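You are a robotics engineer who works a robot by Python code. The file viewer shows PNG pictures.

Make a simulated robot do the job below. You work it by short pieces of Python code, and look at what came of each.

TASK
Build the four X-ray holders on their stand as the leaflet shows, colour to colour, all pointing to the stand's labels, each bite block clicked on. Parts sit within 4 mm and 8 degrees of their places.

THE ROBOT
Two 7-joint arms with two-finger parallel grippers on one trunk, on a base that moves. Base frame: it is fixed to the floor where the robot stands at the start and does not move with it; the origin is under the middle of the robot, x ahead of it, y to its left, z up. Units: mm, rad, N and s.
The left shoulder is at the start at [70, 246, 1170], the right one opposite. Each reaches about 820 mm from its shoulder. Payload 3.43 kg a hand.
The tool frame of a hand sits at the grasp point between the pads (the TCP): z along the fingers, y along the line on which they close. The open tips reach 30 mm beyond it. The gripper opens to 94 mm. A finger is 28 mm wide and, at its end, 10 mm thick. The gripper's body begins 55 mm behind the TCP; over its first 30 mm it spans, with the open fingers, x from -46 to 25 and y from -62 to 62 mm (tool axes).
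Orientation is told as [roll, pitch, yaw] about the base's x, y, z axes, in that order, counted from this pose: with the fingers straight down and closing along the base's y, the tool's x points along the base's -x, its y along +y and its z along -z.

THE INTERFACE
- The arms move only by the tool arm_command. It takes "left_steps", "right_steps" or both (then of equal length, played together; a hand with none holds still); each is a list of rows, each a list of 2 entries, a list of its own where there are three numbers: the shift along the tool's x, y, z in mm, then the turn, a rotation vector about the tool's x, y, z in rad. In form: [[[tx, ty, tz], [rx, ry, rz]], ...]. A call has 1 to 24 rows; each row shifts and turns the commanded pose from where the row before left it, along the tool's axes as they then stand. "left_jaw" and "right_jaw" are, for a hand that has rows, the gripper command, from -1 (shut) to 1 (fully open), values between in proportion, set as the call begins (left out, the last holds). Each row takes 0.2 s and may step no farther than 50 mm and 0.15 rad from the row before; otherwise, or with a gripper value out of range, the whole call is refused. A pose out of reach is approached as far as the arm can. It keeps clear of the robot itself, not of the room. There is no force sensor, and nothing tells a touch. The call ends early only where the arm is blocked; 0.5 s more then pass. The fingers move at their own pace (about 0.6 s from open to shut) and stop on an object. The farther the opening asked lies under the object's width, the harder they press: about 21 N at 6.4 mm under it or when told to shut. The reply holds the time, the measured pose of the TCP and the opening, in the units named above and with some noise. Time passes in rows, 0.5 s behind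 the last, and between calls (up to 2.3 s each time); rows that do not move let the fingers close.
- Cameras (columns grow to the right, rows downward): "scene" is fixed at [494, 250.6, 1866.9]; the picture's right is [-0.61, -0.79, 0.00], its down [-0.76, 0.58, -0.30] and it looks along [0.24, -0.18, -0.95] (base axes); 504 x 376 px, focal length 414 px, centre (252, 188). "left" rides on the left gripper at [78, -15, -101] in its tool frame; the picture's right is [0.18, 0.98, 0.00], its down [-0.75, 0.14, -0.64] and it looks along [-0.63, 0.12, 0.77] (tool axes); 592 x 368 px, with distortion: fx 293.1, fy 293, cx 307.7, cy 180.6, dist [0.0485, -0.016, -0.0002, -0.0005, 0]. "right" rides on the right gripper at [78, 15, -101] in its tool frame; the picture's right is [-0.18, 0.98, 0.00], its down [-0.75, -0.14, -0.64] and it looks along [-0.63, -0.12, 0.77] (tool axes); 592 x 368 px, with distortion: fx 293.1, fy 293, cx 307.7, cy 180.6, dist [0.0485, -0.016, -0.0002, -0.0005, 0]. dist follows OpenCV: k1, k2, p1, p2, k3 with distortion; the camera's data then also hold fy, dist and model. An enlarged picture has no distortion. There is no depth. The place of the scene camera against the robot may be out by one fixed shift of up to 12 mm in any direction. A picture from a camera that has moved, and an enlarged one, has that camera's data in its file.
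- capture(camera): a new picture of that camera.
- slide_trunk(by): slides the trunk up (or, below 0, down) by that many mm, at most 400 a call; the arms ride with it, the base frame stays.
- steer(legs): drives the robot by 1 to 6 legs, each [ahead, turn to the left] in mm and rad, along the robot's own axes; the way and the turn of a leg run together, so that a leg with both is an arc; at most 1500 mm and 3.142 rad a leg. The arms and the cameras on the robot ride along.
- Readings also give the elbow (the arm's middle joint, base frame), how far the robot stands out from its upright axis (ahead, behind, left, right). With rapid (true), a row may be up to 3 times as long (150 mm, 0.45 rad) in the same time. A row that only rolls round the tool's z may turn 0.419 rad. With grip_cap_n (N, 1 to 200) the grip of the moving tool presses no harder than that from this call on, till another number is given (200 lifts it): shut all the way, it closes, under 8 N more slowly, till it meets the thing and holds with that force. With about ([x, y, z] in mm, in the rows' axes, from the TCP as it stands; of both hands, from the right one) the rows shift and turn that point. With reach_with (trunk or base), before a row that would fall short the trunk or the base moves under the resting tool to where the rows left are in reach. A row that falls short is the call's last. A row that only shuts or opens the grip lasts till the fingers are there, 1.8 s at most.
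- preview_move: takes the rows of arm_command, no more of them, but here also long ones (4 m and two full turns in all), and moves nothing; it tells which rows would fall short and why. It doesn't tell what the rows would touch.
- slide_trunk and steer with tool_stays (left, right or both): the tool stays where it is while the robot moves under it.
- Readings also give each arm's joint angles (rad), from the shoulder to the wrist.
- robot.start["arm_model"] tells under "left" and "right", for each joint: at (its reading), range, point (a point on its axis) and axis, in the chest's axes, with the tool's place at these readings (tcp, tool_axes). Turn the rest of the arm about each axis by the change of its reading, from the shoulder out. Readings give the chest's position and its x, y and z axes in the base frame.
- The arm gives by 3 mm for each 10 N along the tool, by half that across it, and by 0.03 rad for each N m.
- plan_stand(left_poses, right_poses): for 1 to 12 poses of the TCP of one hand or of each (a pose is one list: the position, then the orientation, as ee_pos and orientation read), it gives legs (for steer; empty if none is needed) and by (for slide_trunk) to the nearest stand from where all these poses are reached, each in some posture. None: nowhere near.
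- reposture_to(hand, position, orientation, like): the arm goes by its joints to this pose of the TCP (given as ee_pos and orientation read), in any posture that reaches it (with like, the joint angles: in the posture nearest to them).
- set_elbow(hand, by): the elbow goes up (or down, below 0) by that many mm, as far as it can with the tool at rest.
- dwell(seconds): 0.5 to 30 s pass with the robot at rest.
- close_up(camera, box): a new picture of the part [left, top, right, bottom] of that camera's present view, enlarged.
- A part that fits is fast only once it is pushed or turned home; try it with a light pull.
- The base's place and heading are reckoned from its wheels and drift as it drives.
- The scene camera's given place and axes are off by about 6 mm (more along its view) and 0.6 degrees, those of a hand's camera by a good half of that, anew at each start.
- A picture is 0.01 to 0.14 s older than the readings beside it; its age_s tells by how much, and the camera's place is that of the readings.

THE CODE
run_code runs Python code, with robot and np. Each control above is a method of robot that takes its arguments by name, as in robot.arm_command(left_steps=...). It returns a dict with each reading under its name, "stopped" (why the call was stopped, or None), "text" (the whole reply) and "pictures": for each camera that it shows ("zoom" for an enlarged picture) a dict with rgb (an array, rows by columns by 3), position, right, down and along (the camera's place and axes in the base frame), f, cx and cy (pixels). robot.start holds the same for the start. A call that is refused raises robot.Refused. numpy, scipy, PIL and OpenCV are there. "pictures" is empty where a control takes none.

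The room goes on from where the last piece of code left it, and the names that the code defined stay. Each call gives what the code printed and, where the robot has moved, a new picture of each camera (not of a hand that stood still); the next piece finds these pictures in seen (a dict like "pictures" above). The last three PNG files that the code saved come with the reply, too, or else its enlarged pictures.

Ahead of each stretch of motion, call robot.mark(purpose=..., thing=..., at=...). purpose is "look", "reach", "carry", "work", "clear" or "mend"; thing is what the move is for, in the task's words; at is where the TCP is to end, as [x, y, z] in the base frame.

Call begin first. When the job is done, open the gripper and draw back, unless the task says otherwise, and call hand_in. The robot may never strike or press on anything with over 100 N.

Request:
begin()

```text
The code runs in /workdir/runs/start0.
clock: 0.0
left_ee_pos: [541.3, 225.5, 1188.4]
left_orientation: [0.001, -0.001, -0.002]
left_width: 94.0
left_joint angles: [2.704, 0.232, 0.311, 1.408, 0.154, -1.644, 0.756]
left_elbow: [217.8, 301.7, 1416.4]
right_ee_pos: [379.6, -189.1, 1140.0]
right_orientation: [0.001, -0.001, 0.002]
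right_width: 94.1
right_joint angles: [2.904, 0.726, 0.637, 2.143, -0.271, -1.595, 1.326]
right_elbow: [146.0, -428.2, 1385.1]
trunk travel left (down, up): [-750.0, 90.0]
robot x, y, heading: [0.1, -1.1, -0.0]
stands out: [601.0, 272.0, 370.0, 503.0]
chest position: [-0.2, 0.6, 1169.4]
chest axes: [[1.0, 0.0, -0.0001], [0.0, 1.0, 0.0], [0.0001, 0.0, 1.0]]
at 0 s; pictures: scene, right, left
```

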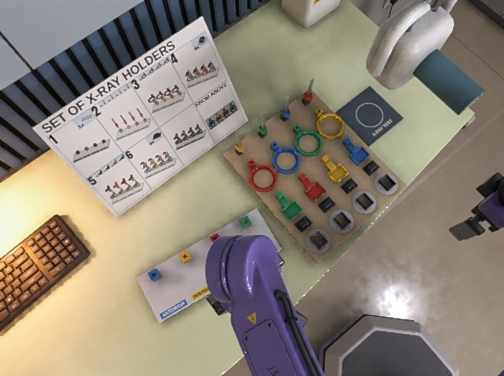

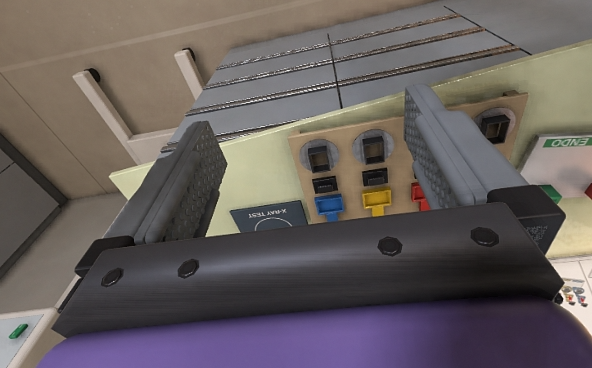

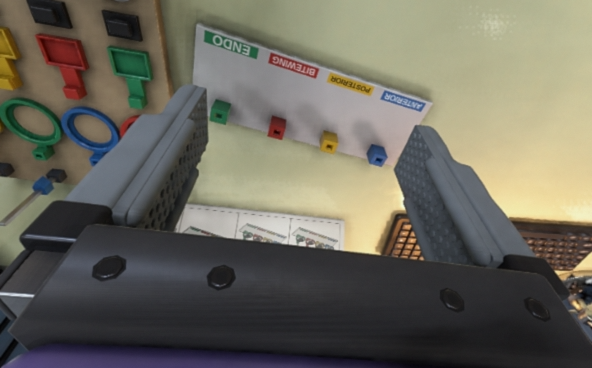

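```python
from PIL import Image
import cv2, pickle
print(robot.start.keys())
print(robot.start['arm_model'])
def cu(cam, box, name=None):
    r = robot.close_up(camera=cam, box=box)
    p = r['pictures']['zoom']
    if name: Image.fromarray(p['rgb']).save(name)
    return p
p1=cu('scene',[25,10,255,220],'a.png')
print({k:v for k,v in p1.items() if k!='rgb'}, p1['rgb'].shape)
p2=cu('scene',[215,70,415,270],'b.png')
p3=cu('scene',[130,200,290,330],'c.png')
```

```text
dict_keys(['stopped', 'text', 'clock', 'left_ee_pos', 'left_orientation', 'left_width', 'left_joint angles', 'left_elbow', 'right_ee_pos', 'right_orientation', 'right_width', 'right_joint angles', 'right_elbow', 'trunk travel left (down, up)', 'robot x, y, heading', 'stands out', 'chest position', 'chest axes', 'pictures', 'arm_model'])
{'left': {'at': [2.70334, 0.23126, 0.30997, 1.40848, 0.15324, -1.64375, 0.7559], 'range': [[-1.15192, 2.96706], [-0.40143, 2.56563], [-2.56563, 2.56563], [0.03491, 2.51327], [-2.86234, 2.86234], [-2.86234, 2.86234], [-3.00197, 3.00197]], 'point': [[69.9, 177.1, 0.1], [69.9, 246.3, 0.1], [105.7, 266.2, 76.6], [215.9, 303.9, 245.2], [325.0, 284.6, 251.9], [540.5, 226.4, 207.8], [540.6, 226.4, 152.8]], 'axis': [[0.0, -1.0, 0.0], [-0.9056, 0.0, 0.4242], [-0.4129, -0.2293, -0.8814], [0.1836, 0.927, -0.3271], [-0.9471, 0.2559, 0.1937], [-0.596, -0.6291, 0.4991], [-0.0019, 0.0, 1.0]], 'slides': [False, False, False, False, False, False, False], 'tcp': [540.8, 226.4, 17.8], 'tool_axes': [[-1.0, 0.0018, -0.0019], [0.0018, 1.0, 0.0], [0.0019, 0.0, -1.0]]}, 'right': {'at': [2.90405, 0.72676, 0.63652, 2.14326, -0.27053, -1.59558, 1.32593], 'range': [[-1.15192, 2.96706], [-0.40143, 2.56563], [-2.56563, 2.56563], [0.03491, 2.51327], [-2.86234, 2.86234], [-2.86234, 2.86234], [-3.00197, 3.00197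]], 'point': [[69.9, -177.0, 0.1], [69.9, -246.2, 0.1], [85.1, -304.0, 63.2], [146.7, -425.5, 216.2], [233.6, -356.4, 212.8], [379.1, -189.6, 160.6], [379.2, -189.5, 105.6]], 'axis': [[0.0, -1.0, 0.0], [0.972, 0.0, -0.2352], [0.1757, -0.6645, 0.7264], [-0.4521, 0.601, 0.6591], [0.6399, 0.7334, -0.2298], [0.8411, -0.2082, -0.4993], [0.0014, 0.0012, -1.0]], 'slides': [False, False, False, False, False, False, False], 'tcp': [379.4, -189.4, -29.4], 'tool_axes': [[-1.0, -0.0012, -0.0014], [-0.0012, 1.0, 0.0012], [0.0014, 0.0012, -1.0]]}}
{'position': array([ 494. ,  250.6, 1866.9]), 'right': array([-0.6088, -0.7933,  0.    ]), 'down': array([-0.7562,  0.5803, -0.3024]), 'along': array([ 0.2399, -0.1841, -0.9532]), 'f': 741.4, 'cx': 451.2, 'cy': 318.7, 'age_s': 0.116} (376, 504, 3)
at 0 s; pictures: a.png, b.png, c.png
```

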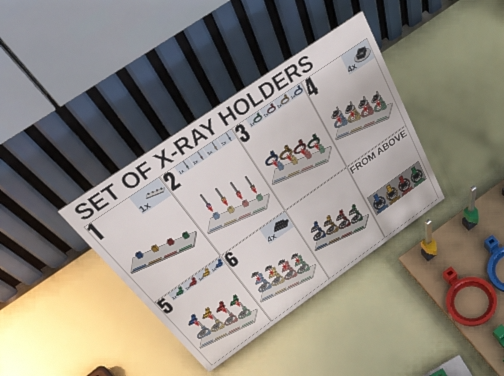

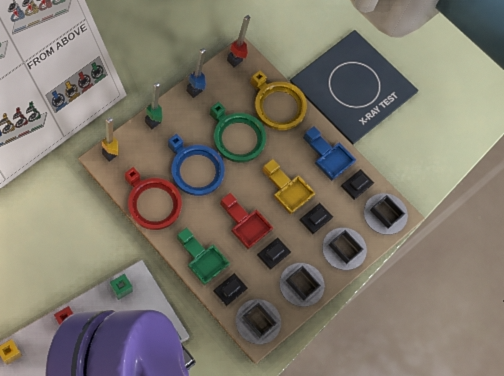

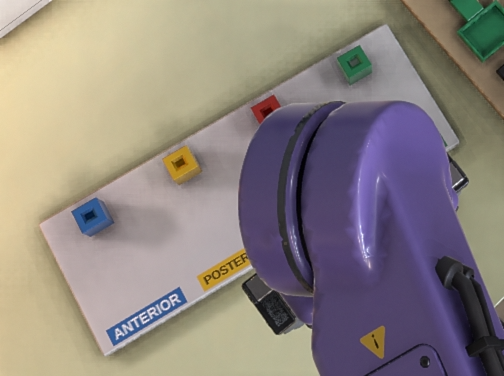

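```python
def cuu(cam, box, name, s=2):
    p=cu(cam,box)
    im=Image.fromarray(p['rgb']); im=im.resize((im.width*s,im.height*s),Image.LANCZOS); im.save(name); return p
cuu('scene',[50,110,134,173],'a.png')
cuu('scene',[100,78,184,141],'b.png')
cuu('scene',[150,30,234,93],'c.png')
```

```text
at 0 s; pictures: a.png, b.png, c.png
```

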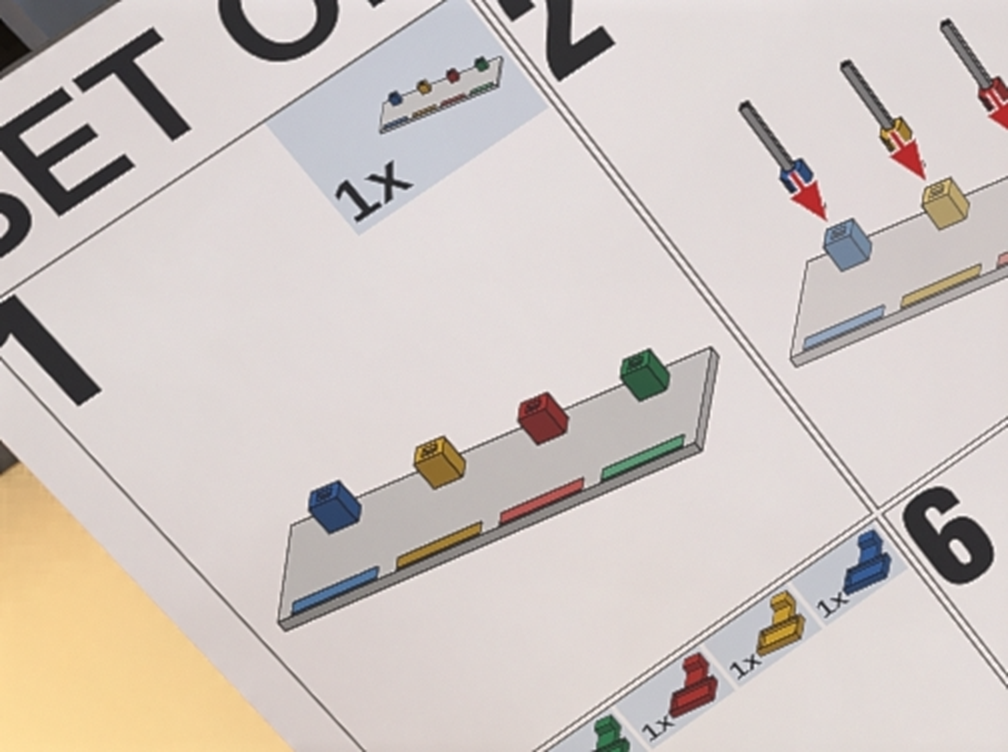

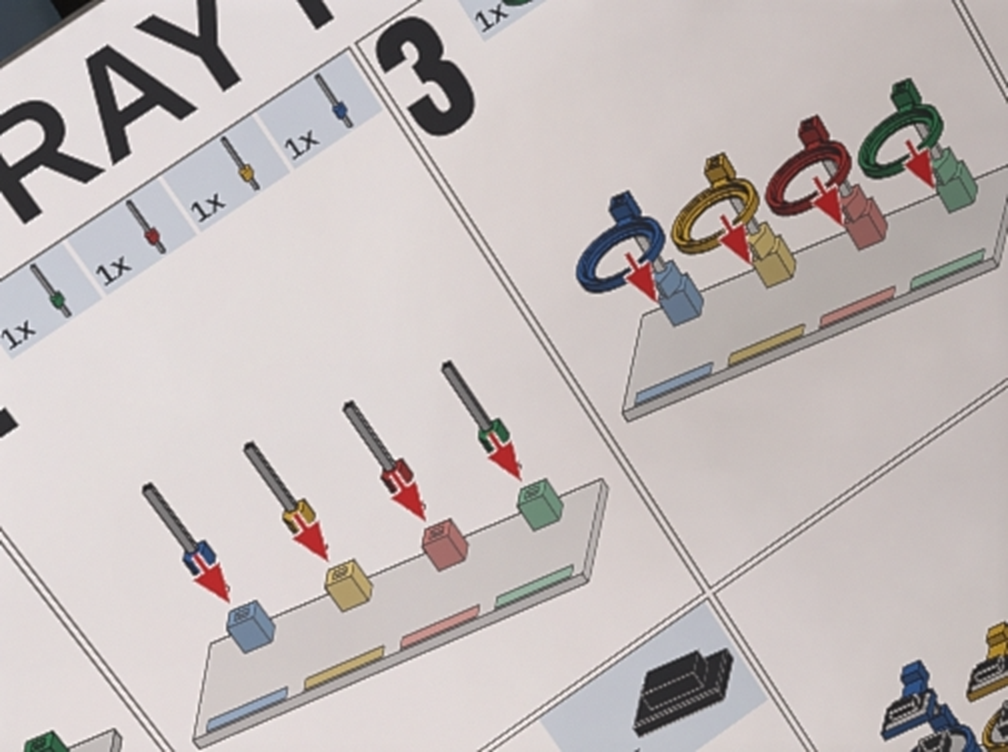

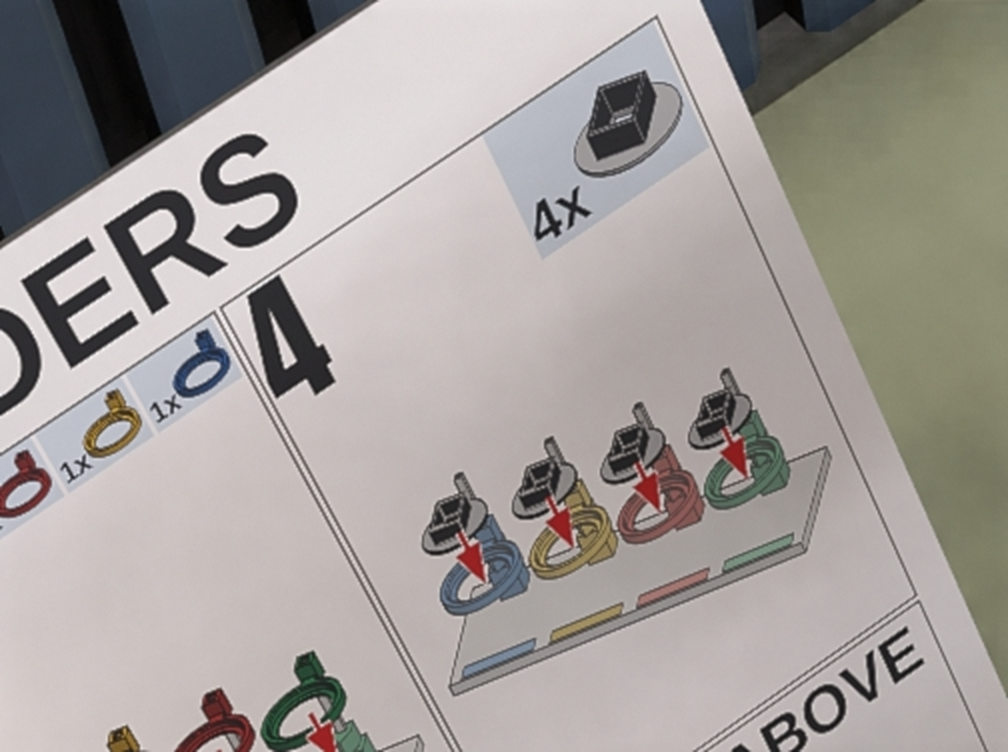

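```python
cuu('scene',[80,150,164,213],'a.png')
cuu('scene',[125,120,209,183],'b.png')
cuu('scene',[165,88,249,151],'c.png')
```

```text
at 0 s; pictures: a.png, b.png, c.png
```

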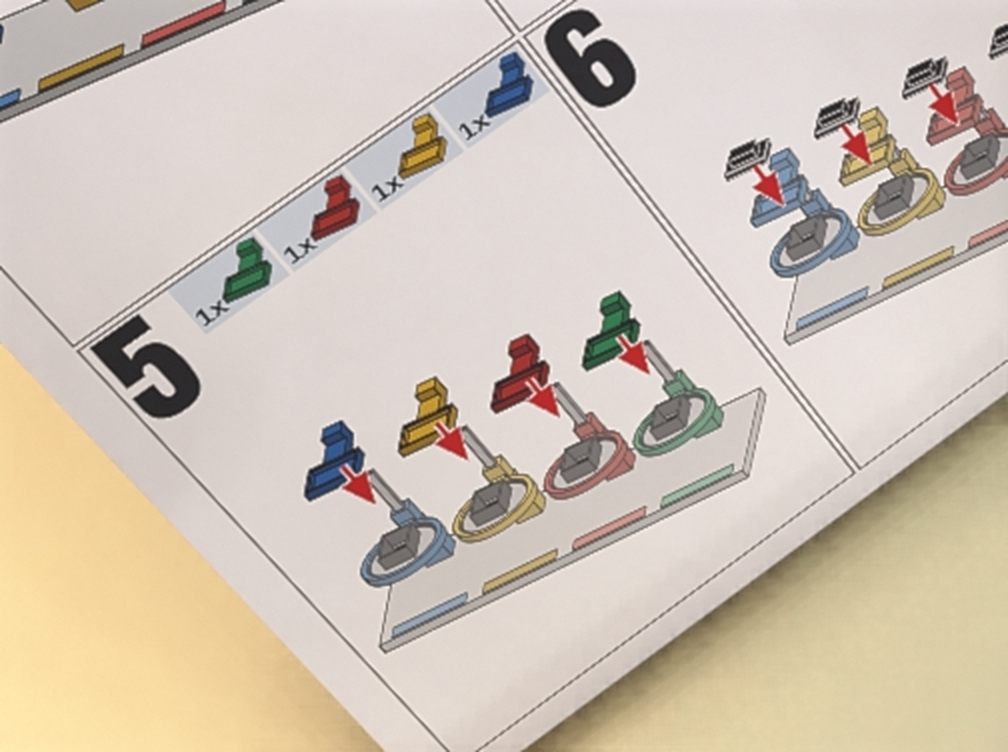

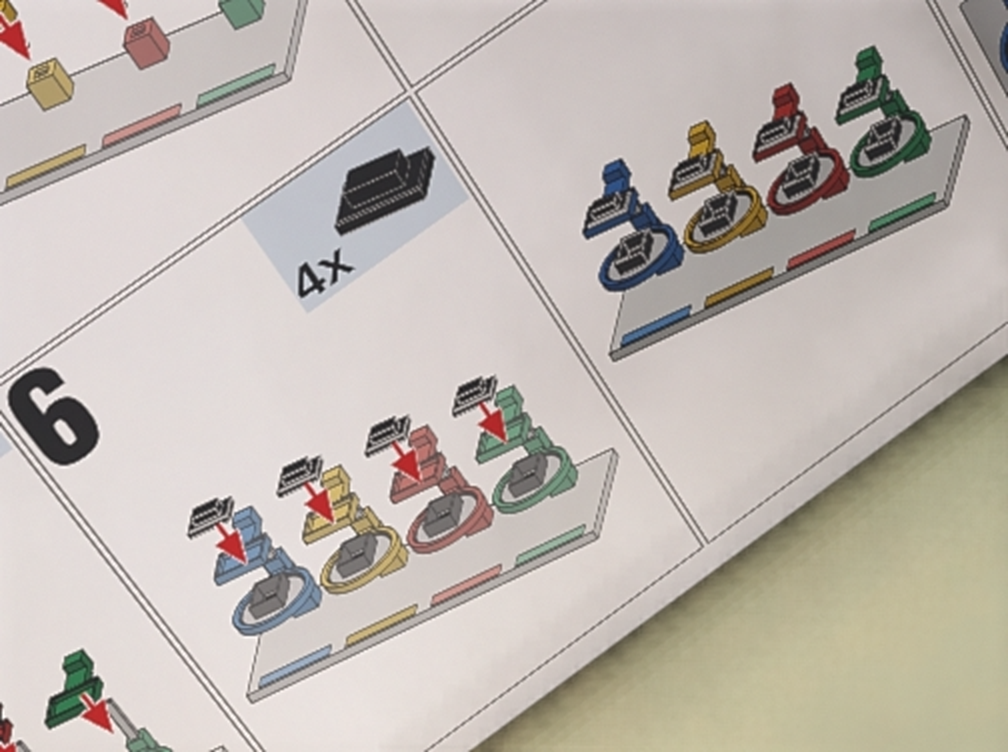

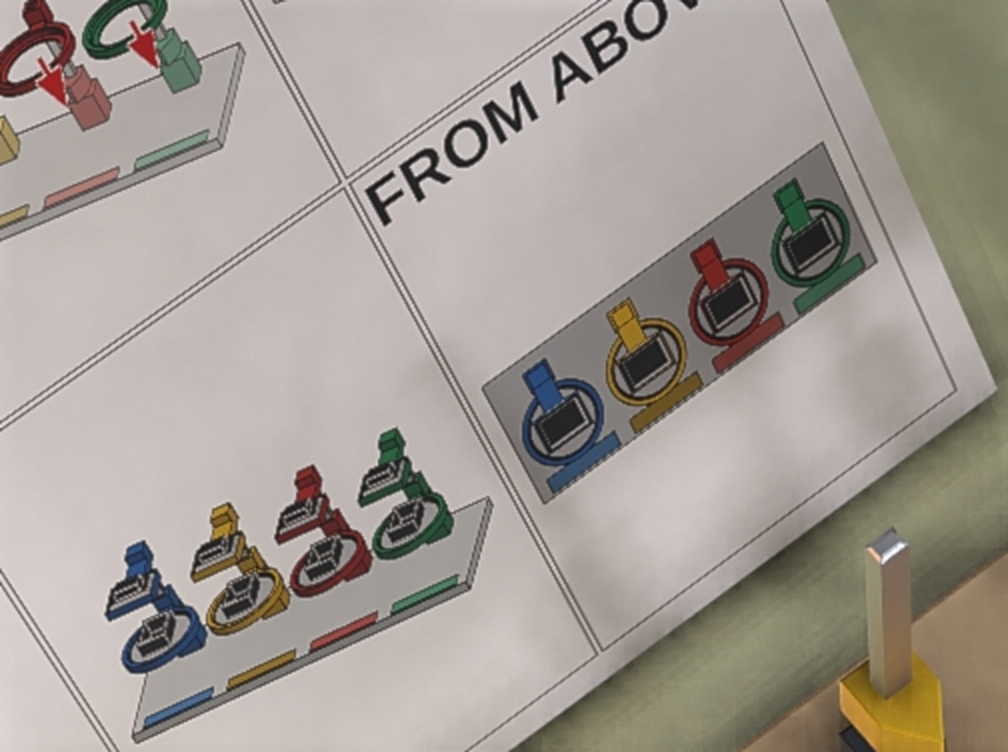

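```python
cuu('scene',[220,110,304,173],'a.png')
cuu('scene',[275,72,359,135],'b.png')
cuu('scene',[240,150,324,213],'c.png')
```

```text
at 0 s; pictures: a.png, b.png, c.png
```

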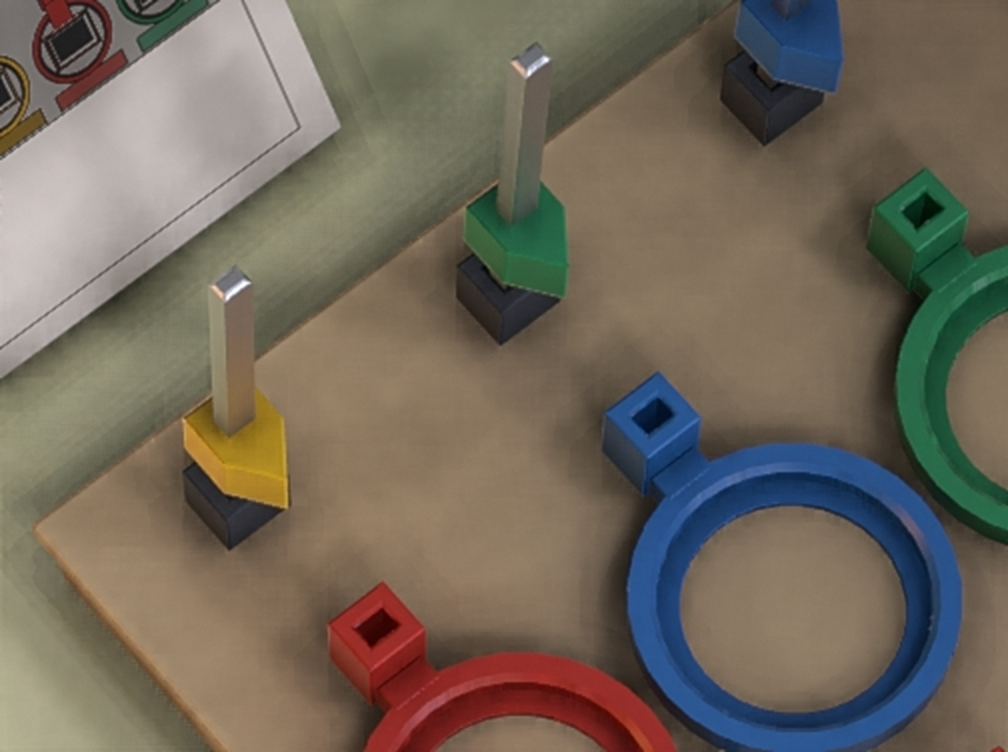

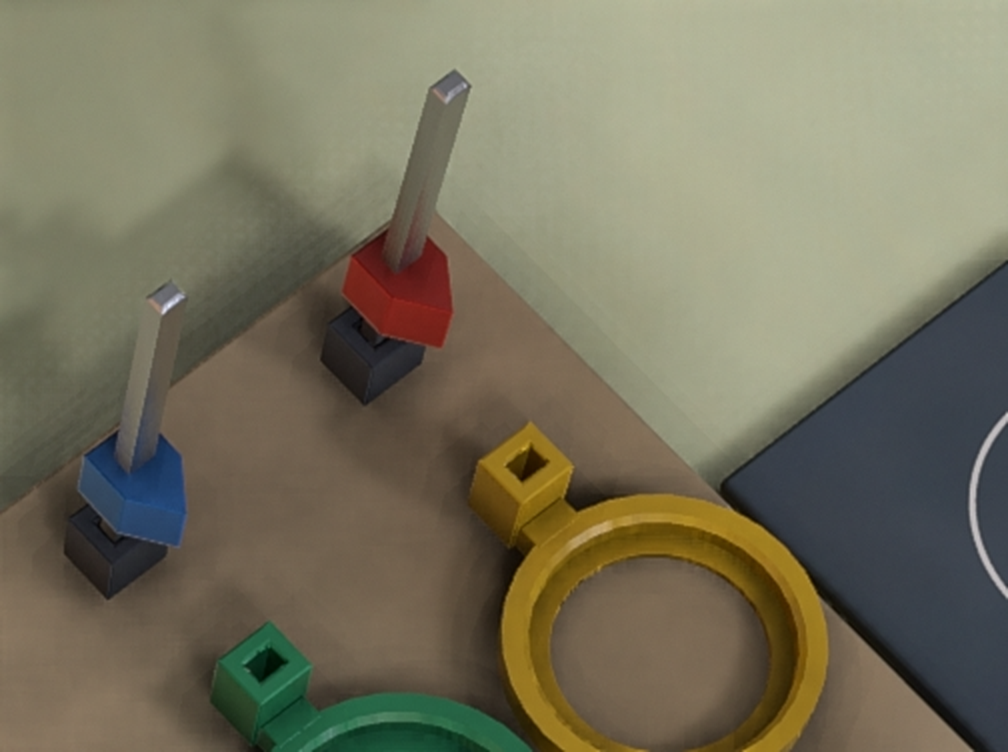

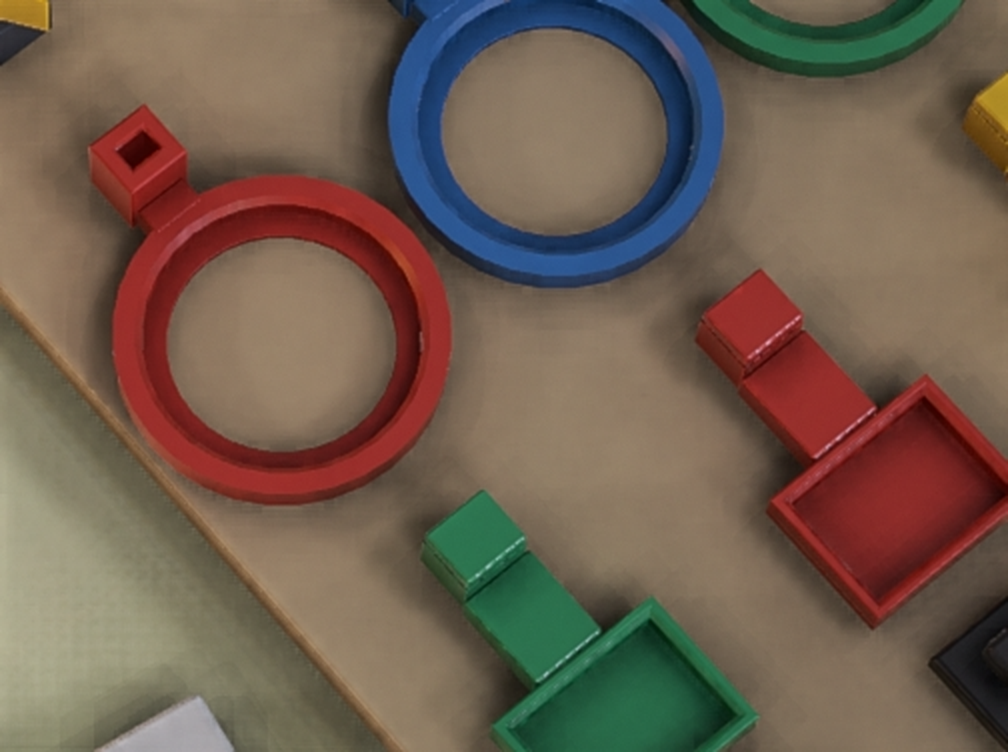

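```python
cuu('scene',[270,190,354,253],'a.png')
cuu('scene',[320,135,404,198],'b.png')
cuu('scene',[310,180,394,243],'c.png')
```

```text
at 0 s; pictures: a.png, b.png, c.png
```

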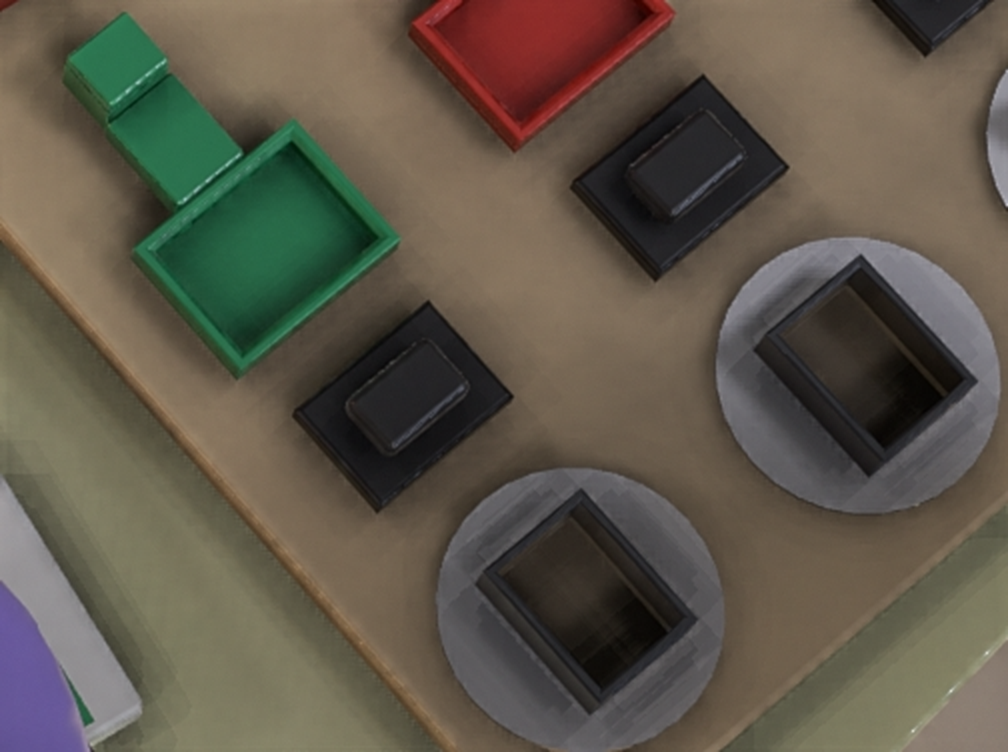

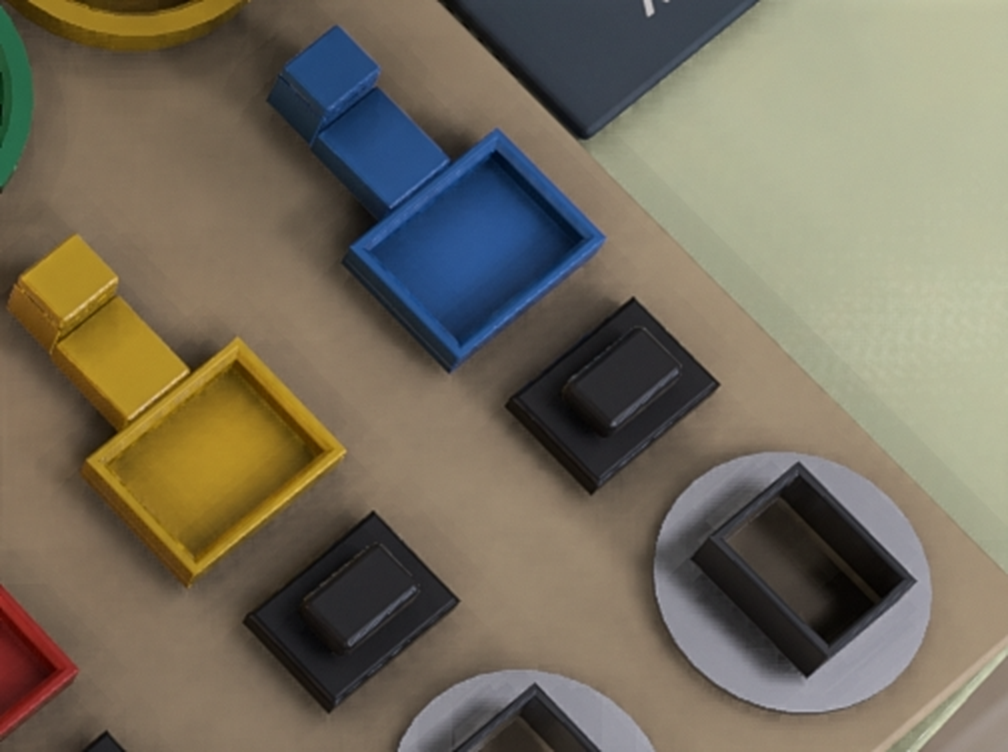

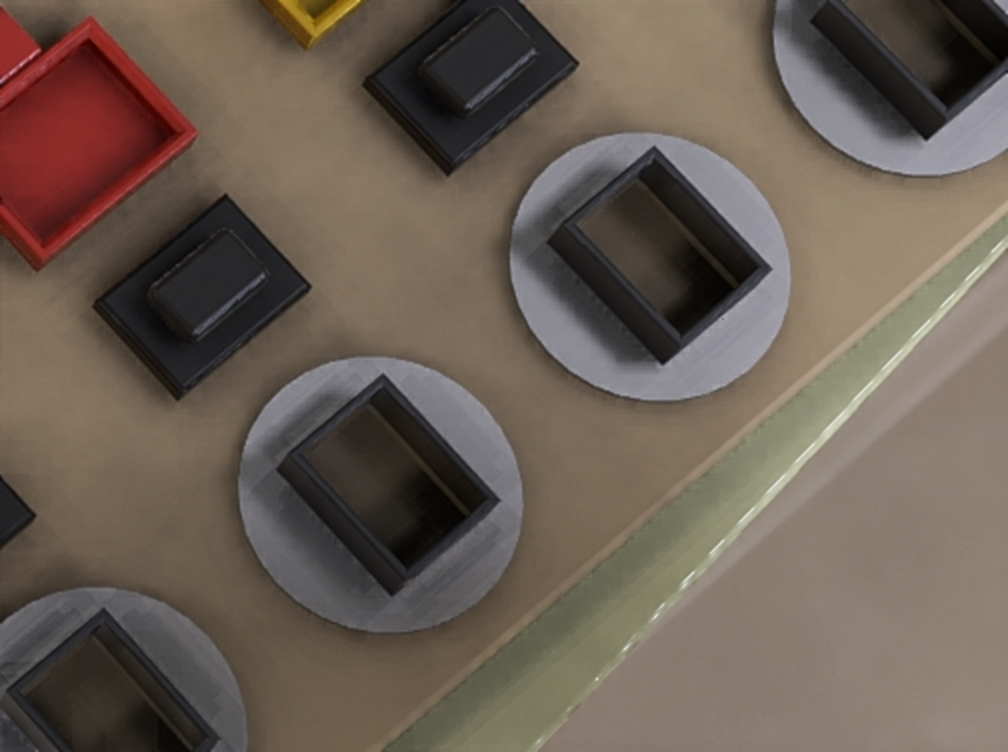

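```python
cuu('left',[0,0,200,200],'a.png')
cuu('left',[180,10,440,180],'b.png')
cuu('right',[280,110,440,230],'c.png')
```

```text
at 0 s; pictures: a.png, b.png, c.png
```

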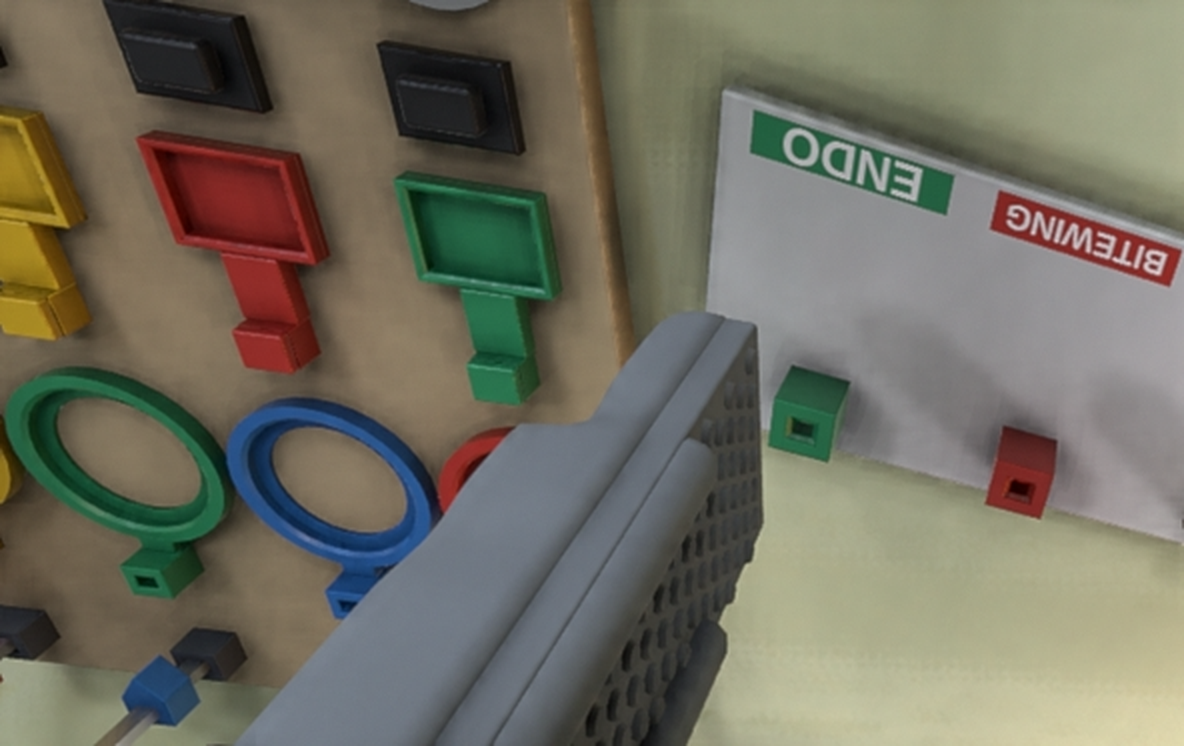

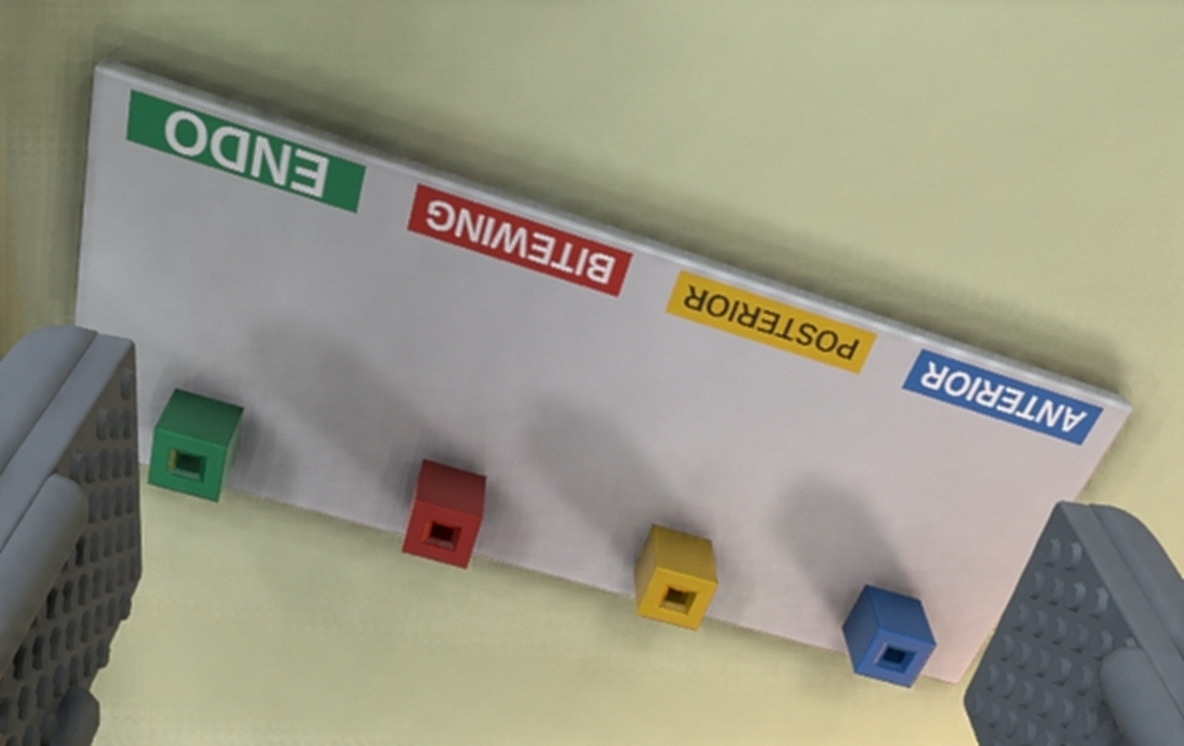

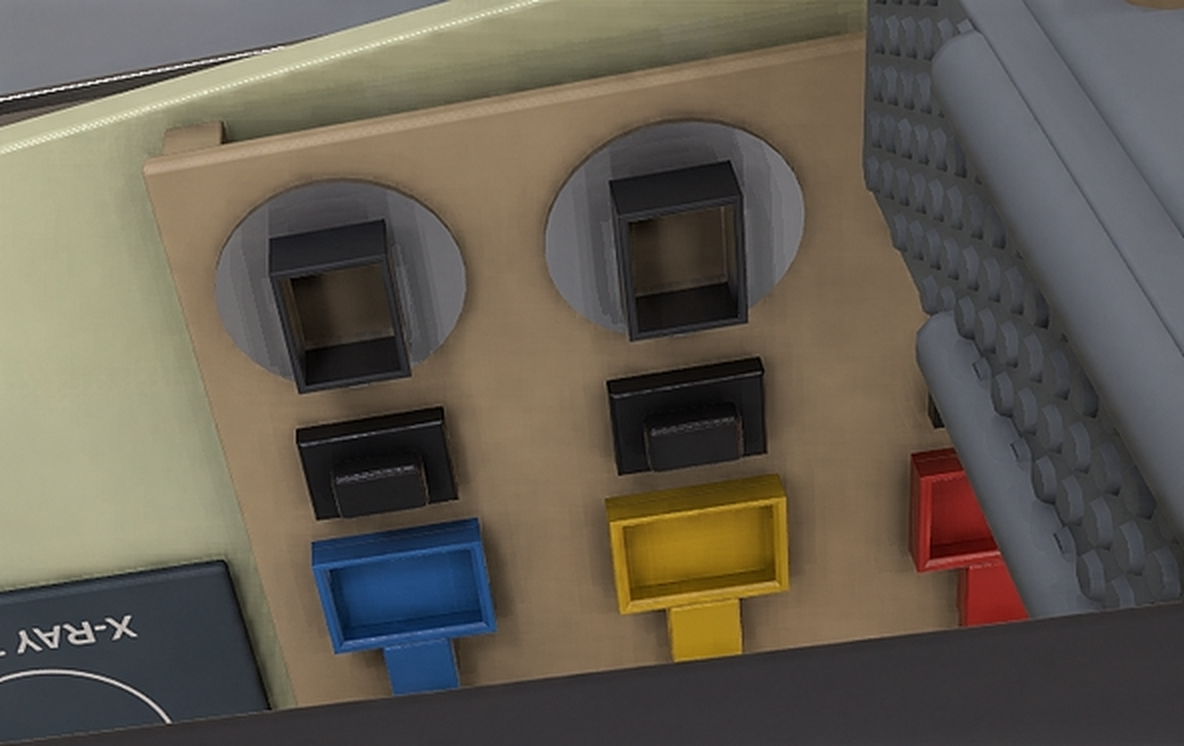

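```python
S0=robot.start['pictures']['scene']
print({k:v for k,v in S0.items() if k!='rgb'})
print({k:v for k,v in robot.start['pictures']['left'].items() if k!='rgb'})
def ray(p,u,v):
    x=(u-p['cx'])/p['f']; y=(v-p['cy'])/p.get('fy',p['f'])
    if 'dist' in p and p['dist'] is not None:
        K=np.array([[p['f'],0,p['cx']],[0,p.get('fy',p['f']),p['cy']],[0,0,1]])
        x,y=cv2.undistortPoints(np.array([[[u,v]]],float),K,np.array(p['dist'],float))[0,0]
    d=np.array(p['right'])*x+np.array(p['down'])*y+np.array(p['along'])
    return np.array(p['position'],float), d/np.linalg.norm(d)
def proj(p,X):
    X=np.atleast_2d(np.array(X,float))-np.array(p['position'])
    R=np.array([p['right'],p['down'],p['along']]); c=X@np.linalg.inv(R)
    x=c[:,0]/c[:,2]; y=c[:,1]/c[:,2]
    if 'dist' in p and p['dist'] is not None:
        k1,k2,p1,p2,k3=p['dist']; r2=x*x+y*y; s=1+k1*r2+k2*r2*r2+k3*r2**3
        x,y=x*s+2*p1*x*y+p2*(r2+2*x*x), y*s+p1*(r2+2*y*y)+2*p2*x*y
    return np.stack([p['cx']+p['f']*x,p['cy']+p.get('fy',p['f'])*y],1)
# scene mosaic at 6x
def mosaic(cam,box,w=84,h=62):
    base=robot.capture(camera=cam)['pictures'][cam]
    L,T,Rr,B=box; s=6
    out=np.zeros(((B-T)*s,(Rr-L)*s,3),np.uint8)
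    for y in range(T,B,h-4):
        for x in range(L,Rr,w-4):
            x0=min(x,504-w); y0=min(y,376-h)
            p=cu(cam,[x0,y0,x0+w,y0+h])
            k=p['f']/base['f']
            # map out px -> zoom px
            M=np.array([[k/s,0,(L-base['cx'])*k+p['cx']],[0,k/s,(T-base['cy'])*k+p['cy']]])
            im=cv2.warpAffine(p['rgb'],M,(out.shape[1],out.shape[0]),flags=cv2.WARP_INVERSE_MAP|cv2.INTER_CUBIC)
            m=cv2.warpAffine(np.ones(p['rgb'].shape[:2],np.uint8),M,(out.shape[1],out.shape[0]),flags=cv2.WARP_INVERSE_MAP|cv2.INTER_NEAREST)
            m=cv2.erode(m,np.ones((5,5),np.uint8))
            out[m>0]=im[m>0]
    q=dict(base); q['rgb']=out; q['f']=base['f']*s; q['cx']=(base['cx']-L)*s; q['cy']=(base['cy']-T)*s
    return q
ML=mosaic('scene',[25,10,255,222])
src=np.float32([[33,127],[203,16],[248,139],[118,216]]); src=(src-[25,10])*6
W,H=2000,1400
Hm=cv2.getPerspectiveTransform(np.float32(src),np.float32([[0,0],[W,0],[W,H],[0,H]]))
LF=cv2.warpPerspective(ML['rgb'],Hm,(W,H),flags=cv2.INTER_CUBIC)
Image.fromarray(LF).save('a.png')
```

```text
{'position': array([ 494. ,  250.6, 1866.9]), 'right': array([-0.6088, -0.7933,  0.    ]), 'down': array([-0.7562,  0.5803, -0.3024]), 'along': array([ 0.2399, -0.1841, -0.9532]), 'f': 414.1, 'cx': 252.0, 'cy': 188.0, 'age_s': 0.116}
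{'position': array([ 462.1,  210.7, 1288.9]), 'right': array([-1.808e-01,  9.835e-01,  4.000e-04]), 'down': array([0.7529, 0.1382, 0.6435]), 'along': array([ 0.6329,  0.1166, -0.7654]), 'f': 293.1, 'cx': 307.7, 'cy': 180.6, 'fy': 293.0, 'dist': array([ 0.0485, -0.016 , -0.0002, -0.0005,  0.    ]), 'model': 'radial', 'age_s': 0.138}
at 0 s; pictures: a.png
```

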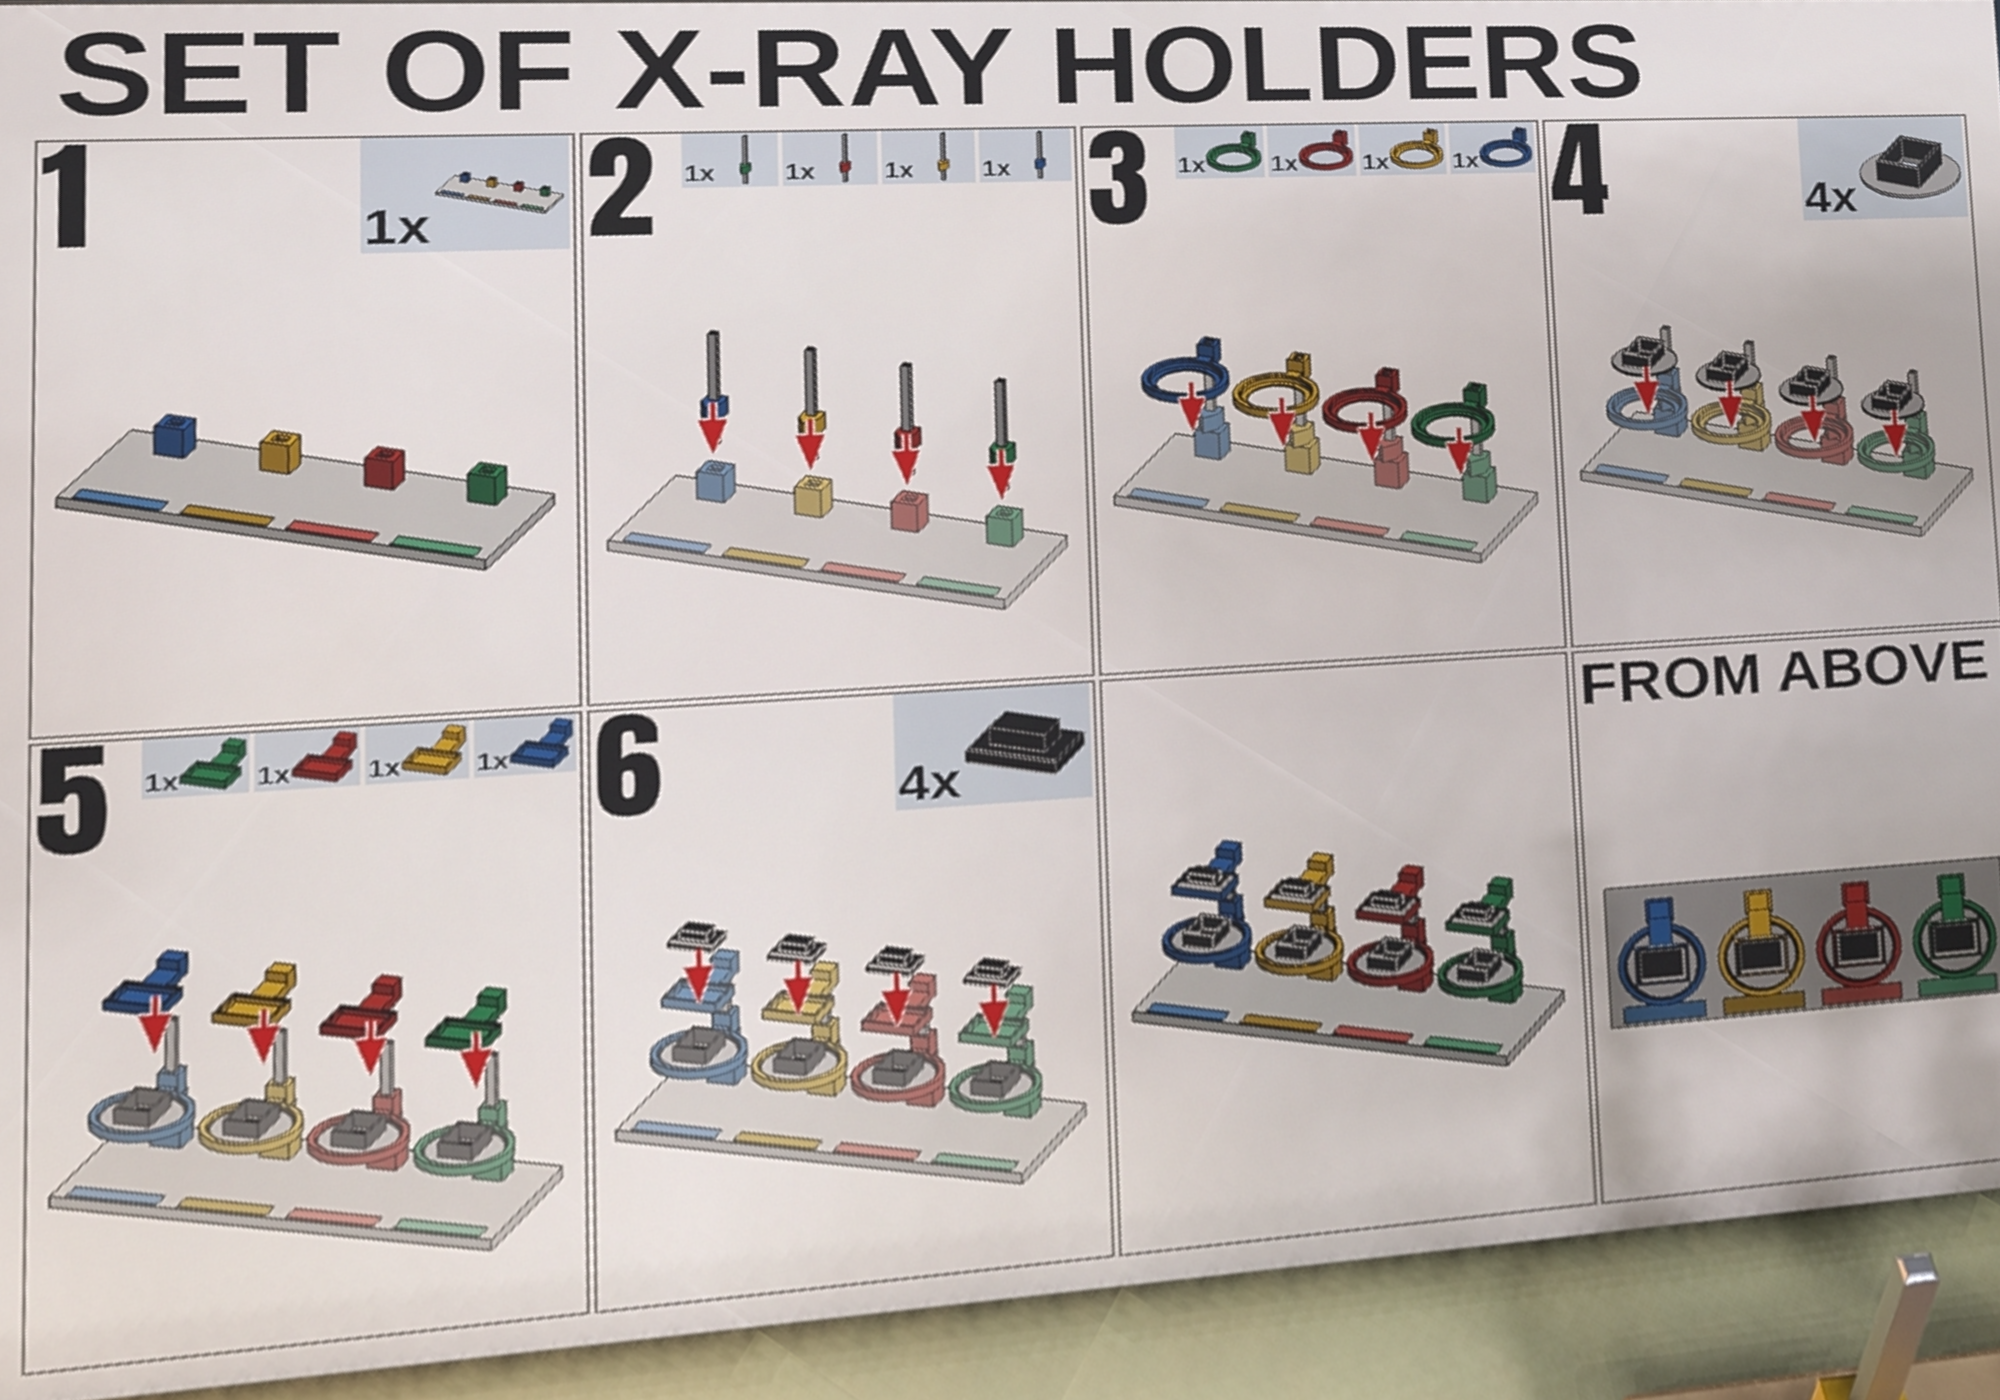

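```python
Hi=np.linalg.inv(Hm)
def hp(H,p):
    q=H@np.array([p[0],p[1],1.]); return q[:2]/q[2]
pts=[(36,141),(1965,115),(1602,1201),(23,1373)]
src2=np.float32([hp(Hi,p) for p in pts])
dst=np.float32([[0,0],[4000,0],[3010,2400],[0,2400]])
H2=cv2.getPerspectiveTransform(src2,dst+50)
LF2=cv2.warpPerspective(ML['rgb'],H2,(4100,2500),flags=cv2.INTER_CUBIC)
Image.fromarray(LF2[50:1100,3050:4100]).save('a.png')
Image.fromarray(LF2[1500:2400,50:1100]).save('b.png')
Image.fromarray(LF2[1400:2300,2050:4100]).save('c.png')
```

```text
at 0 s; pictures: a.png, b.png
```

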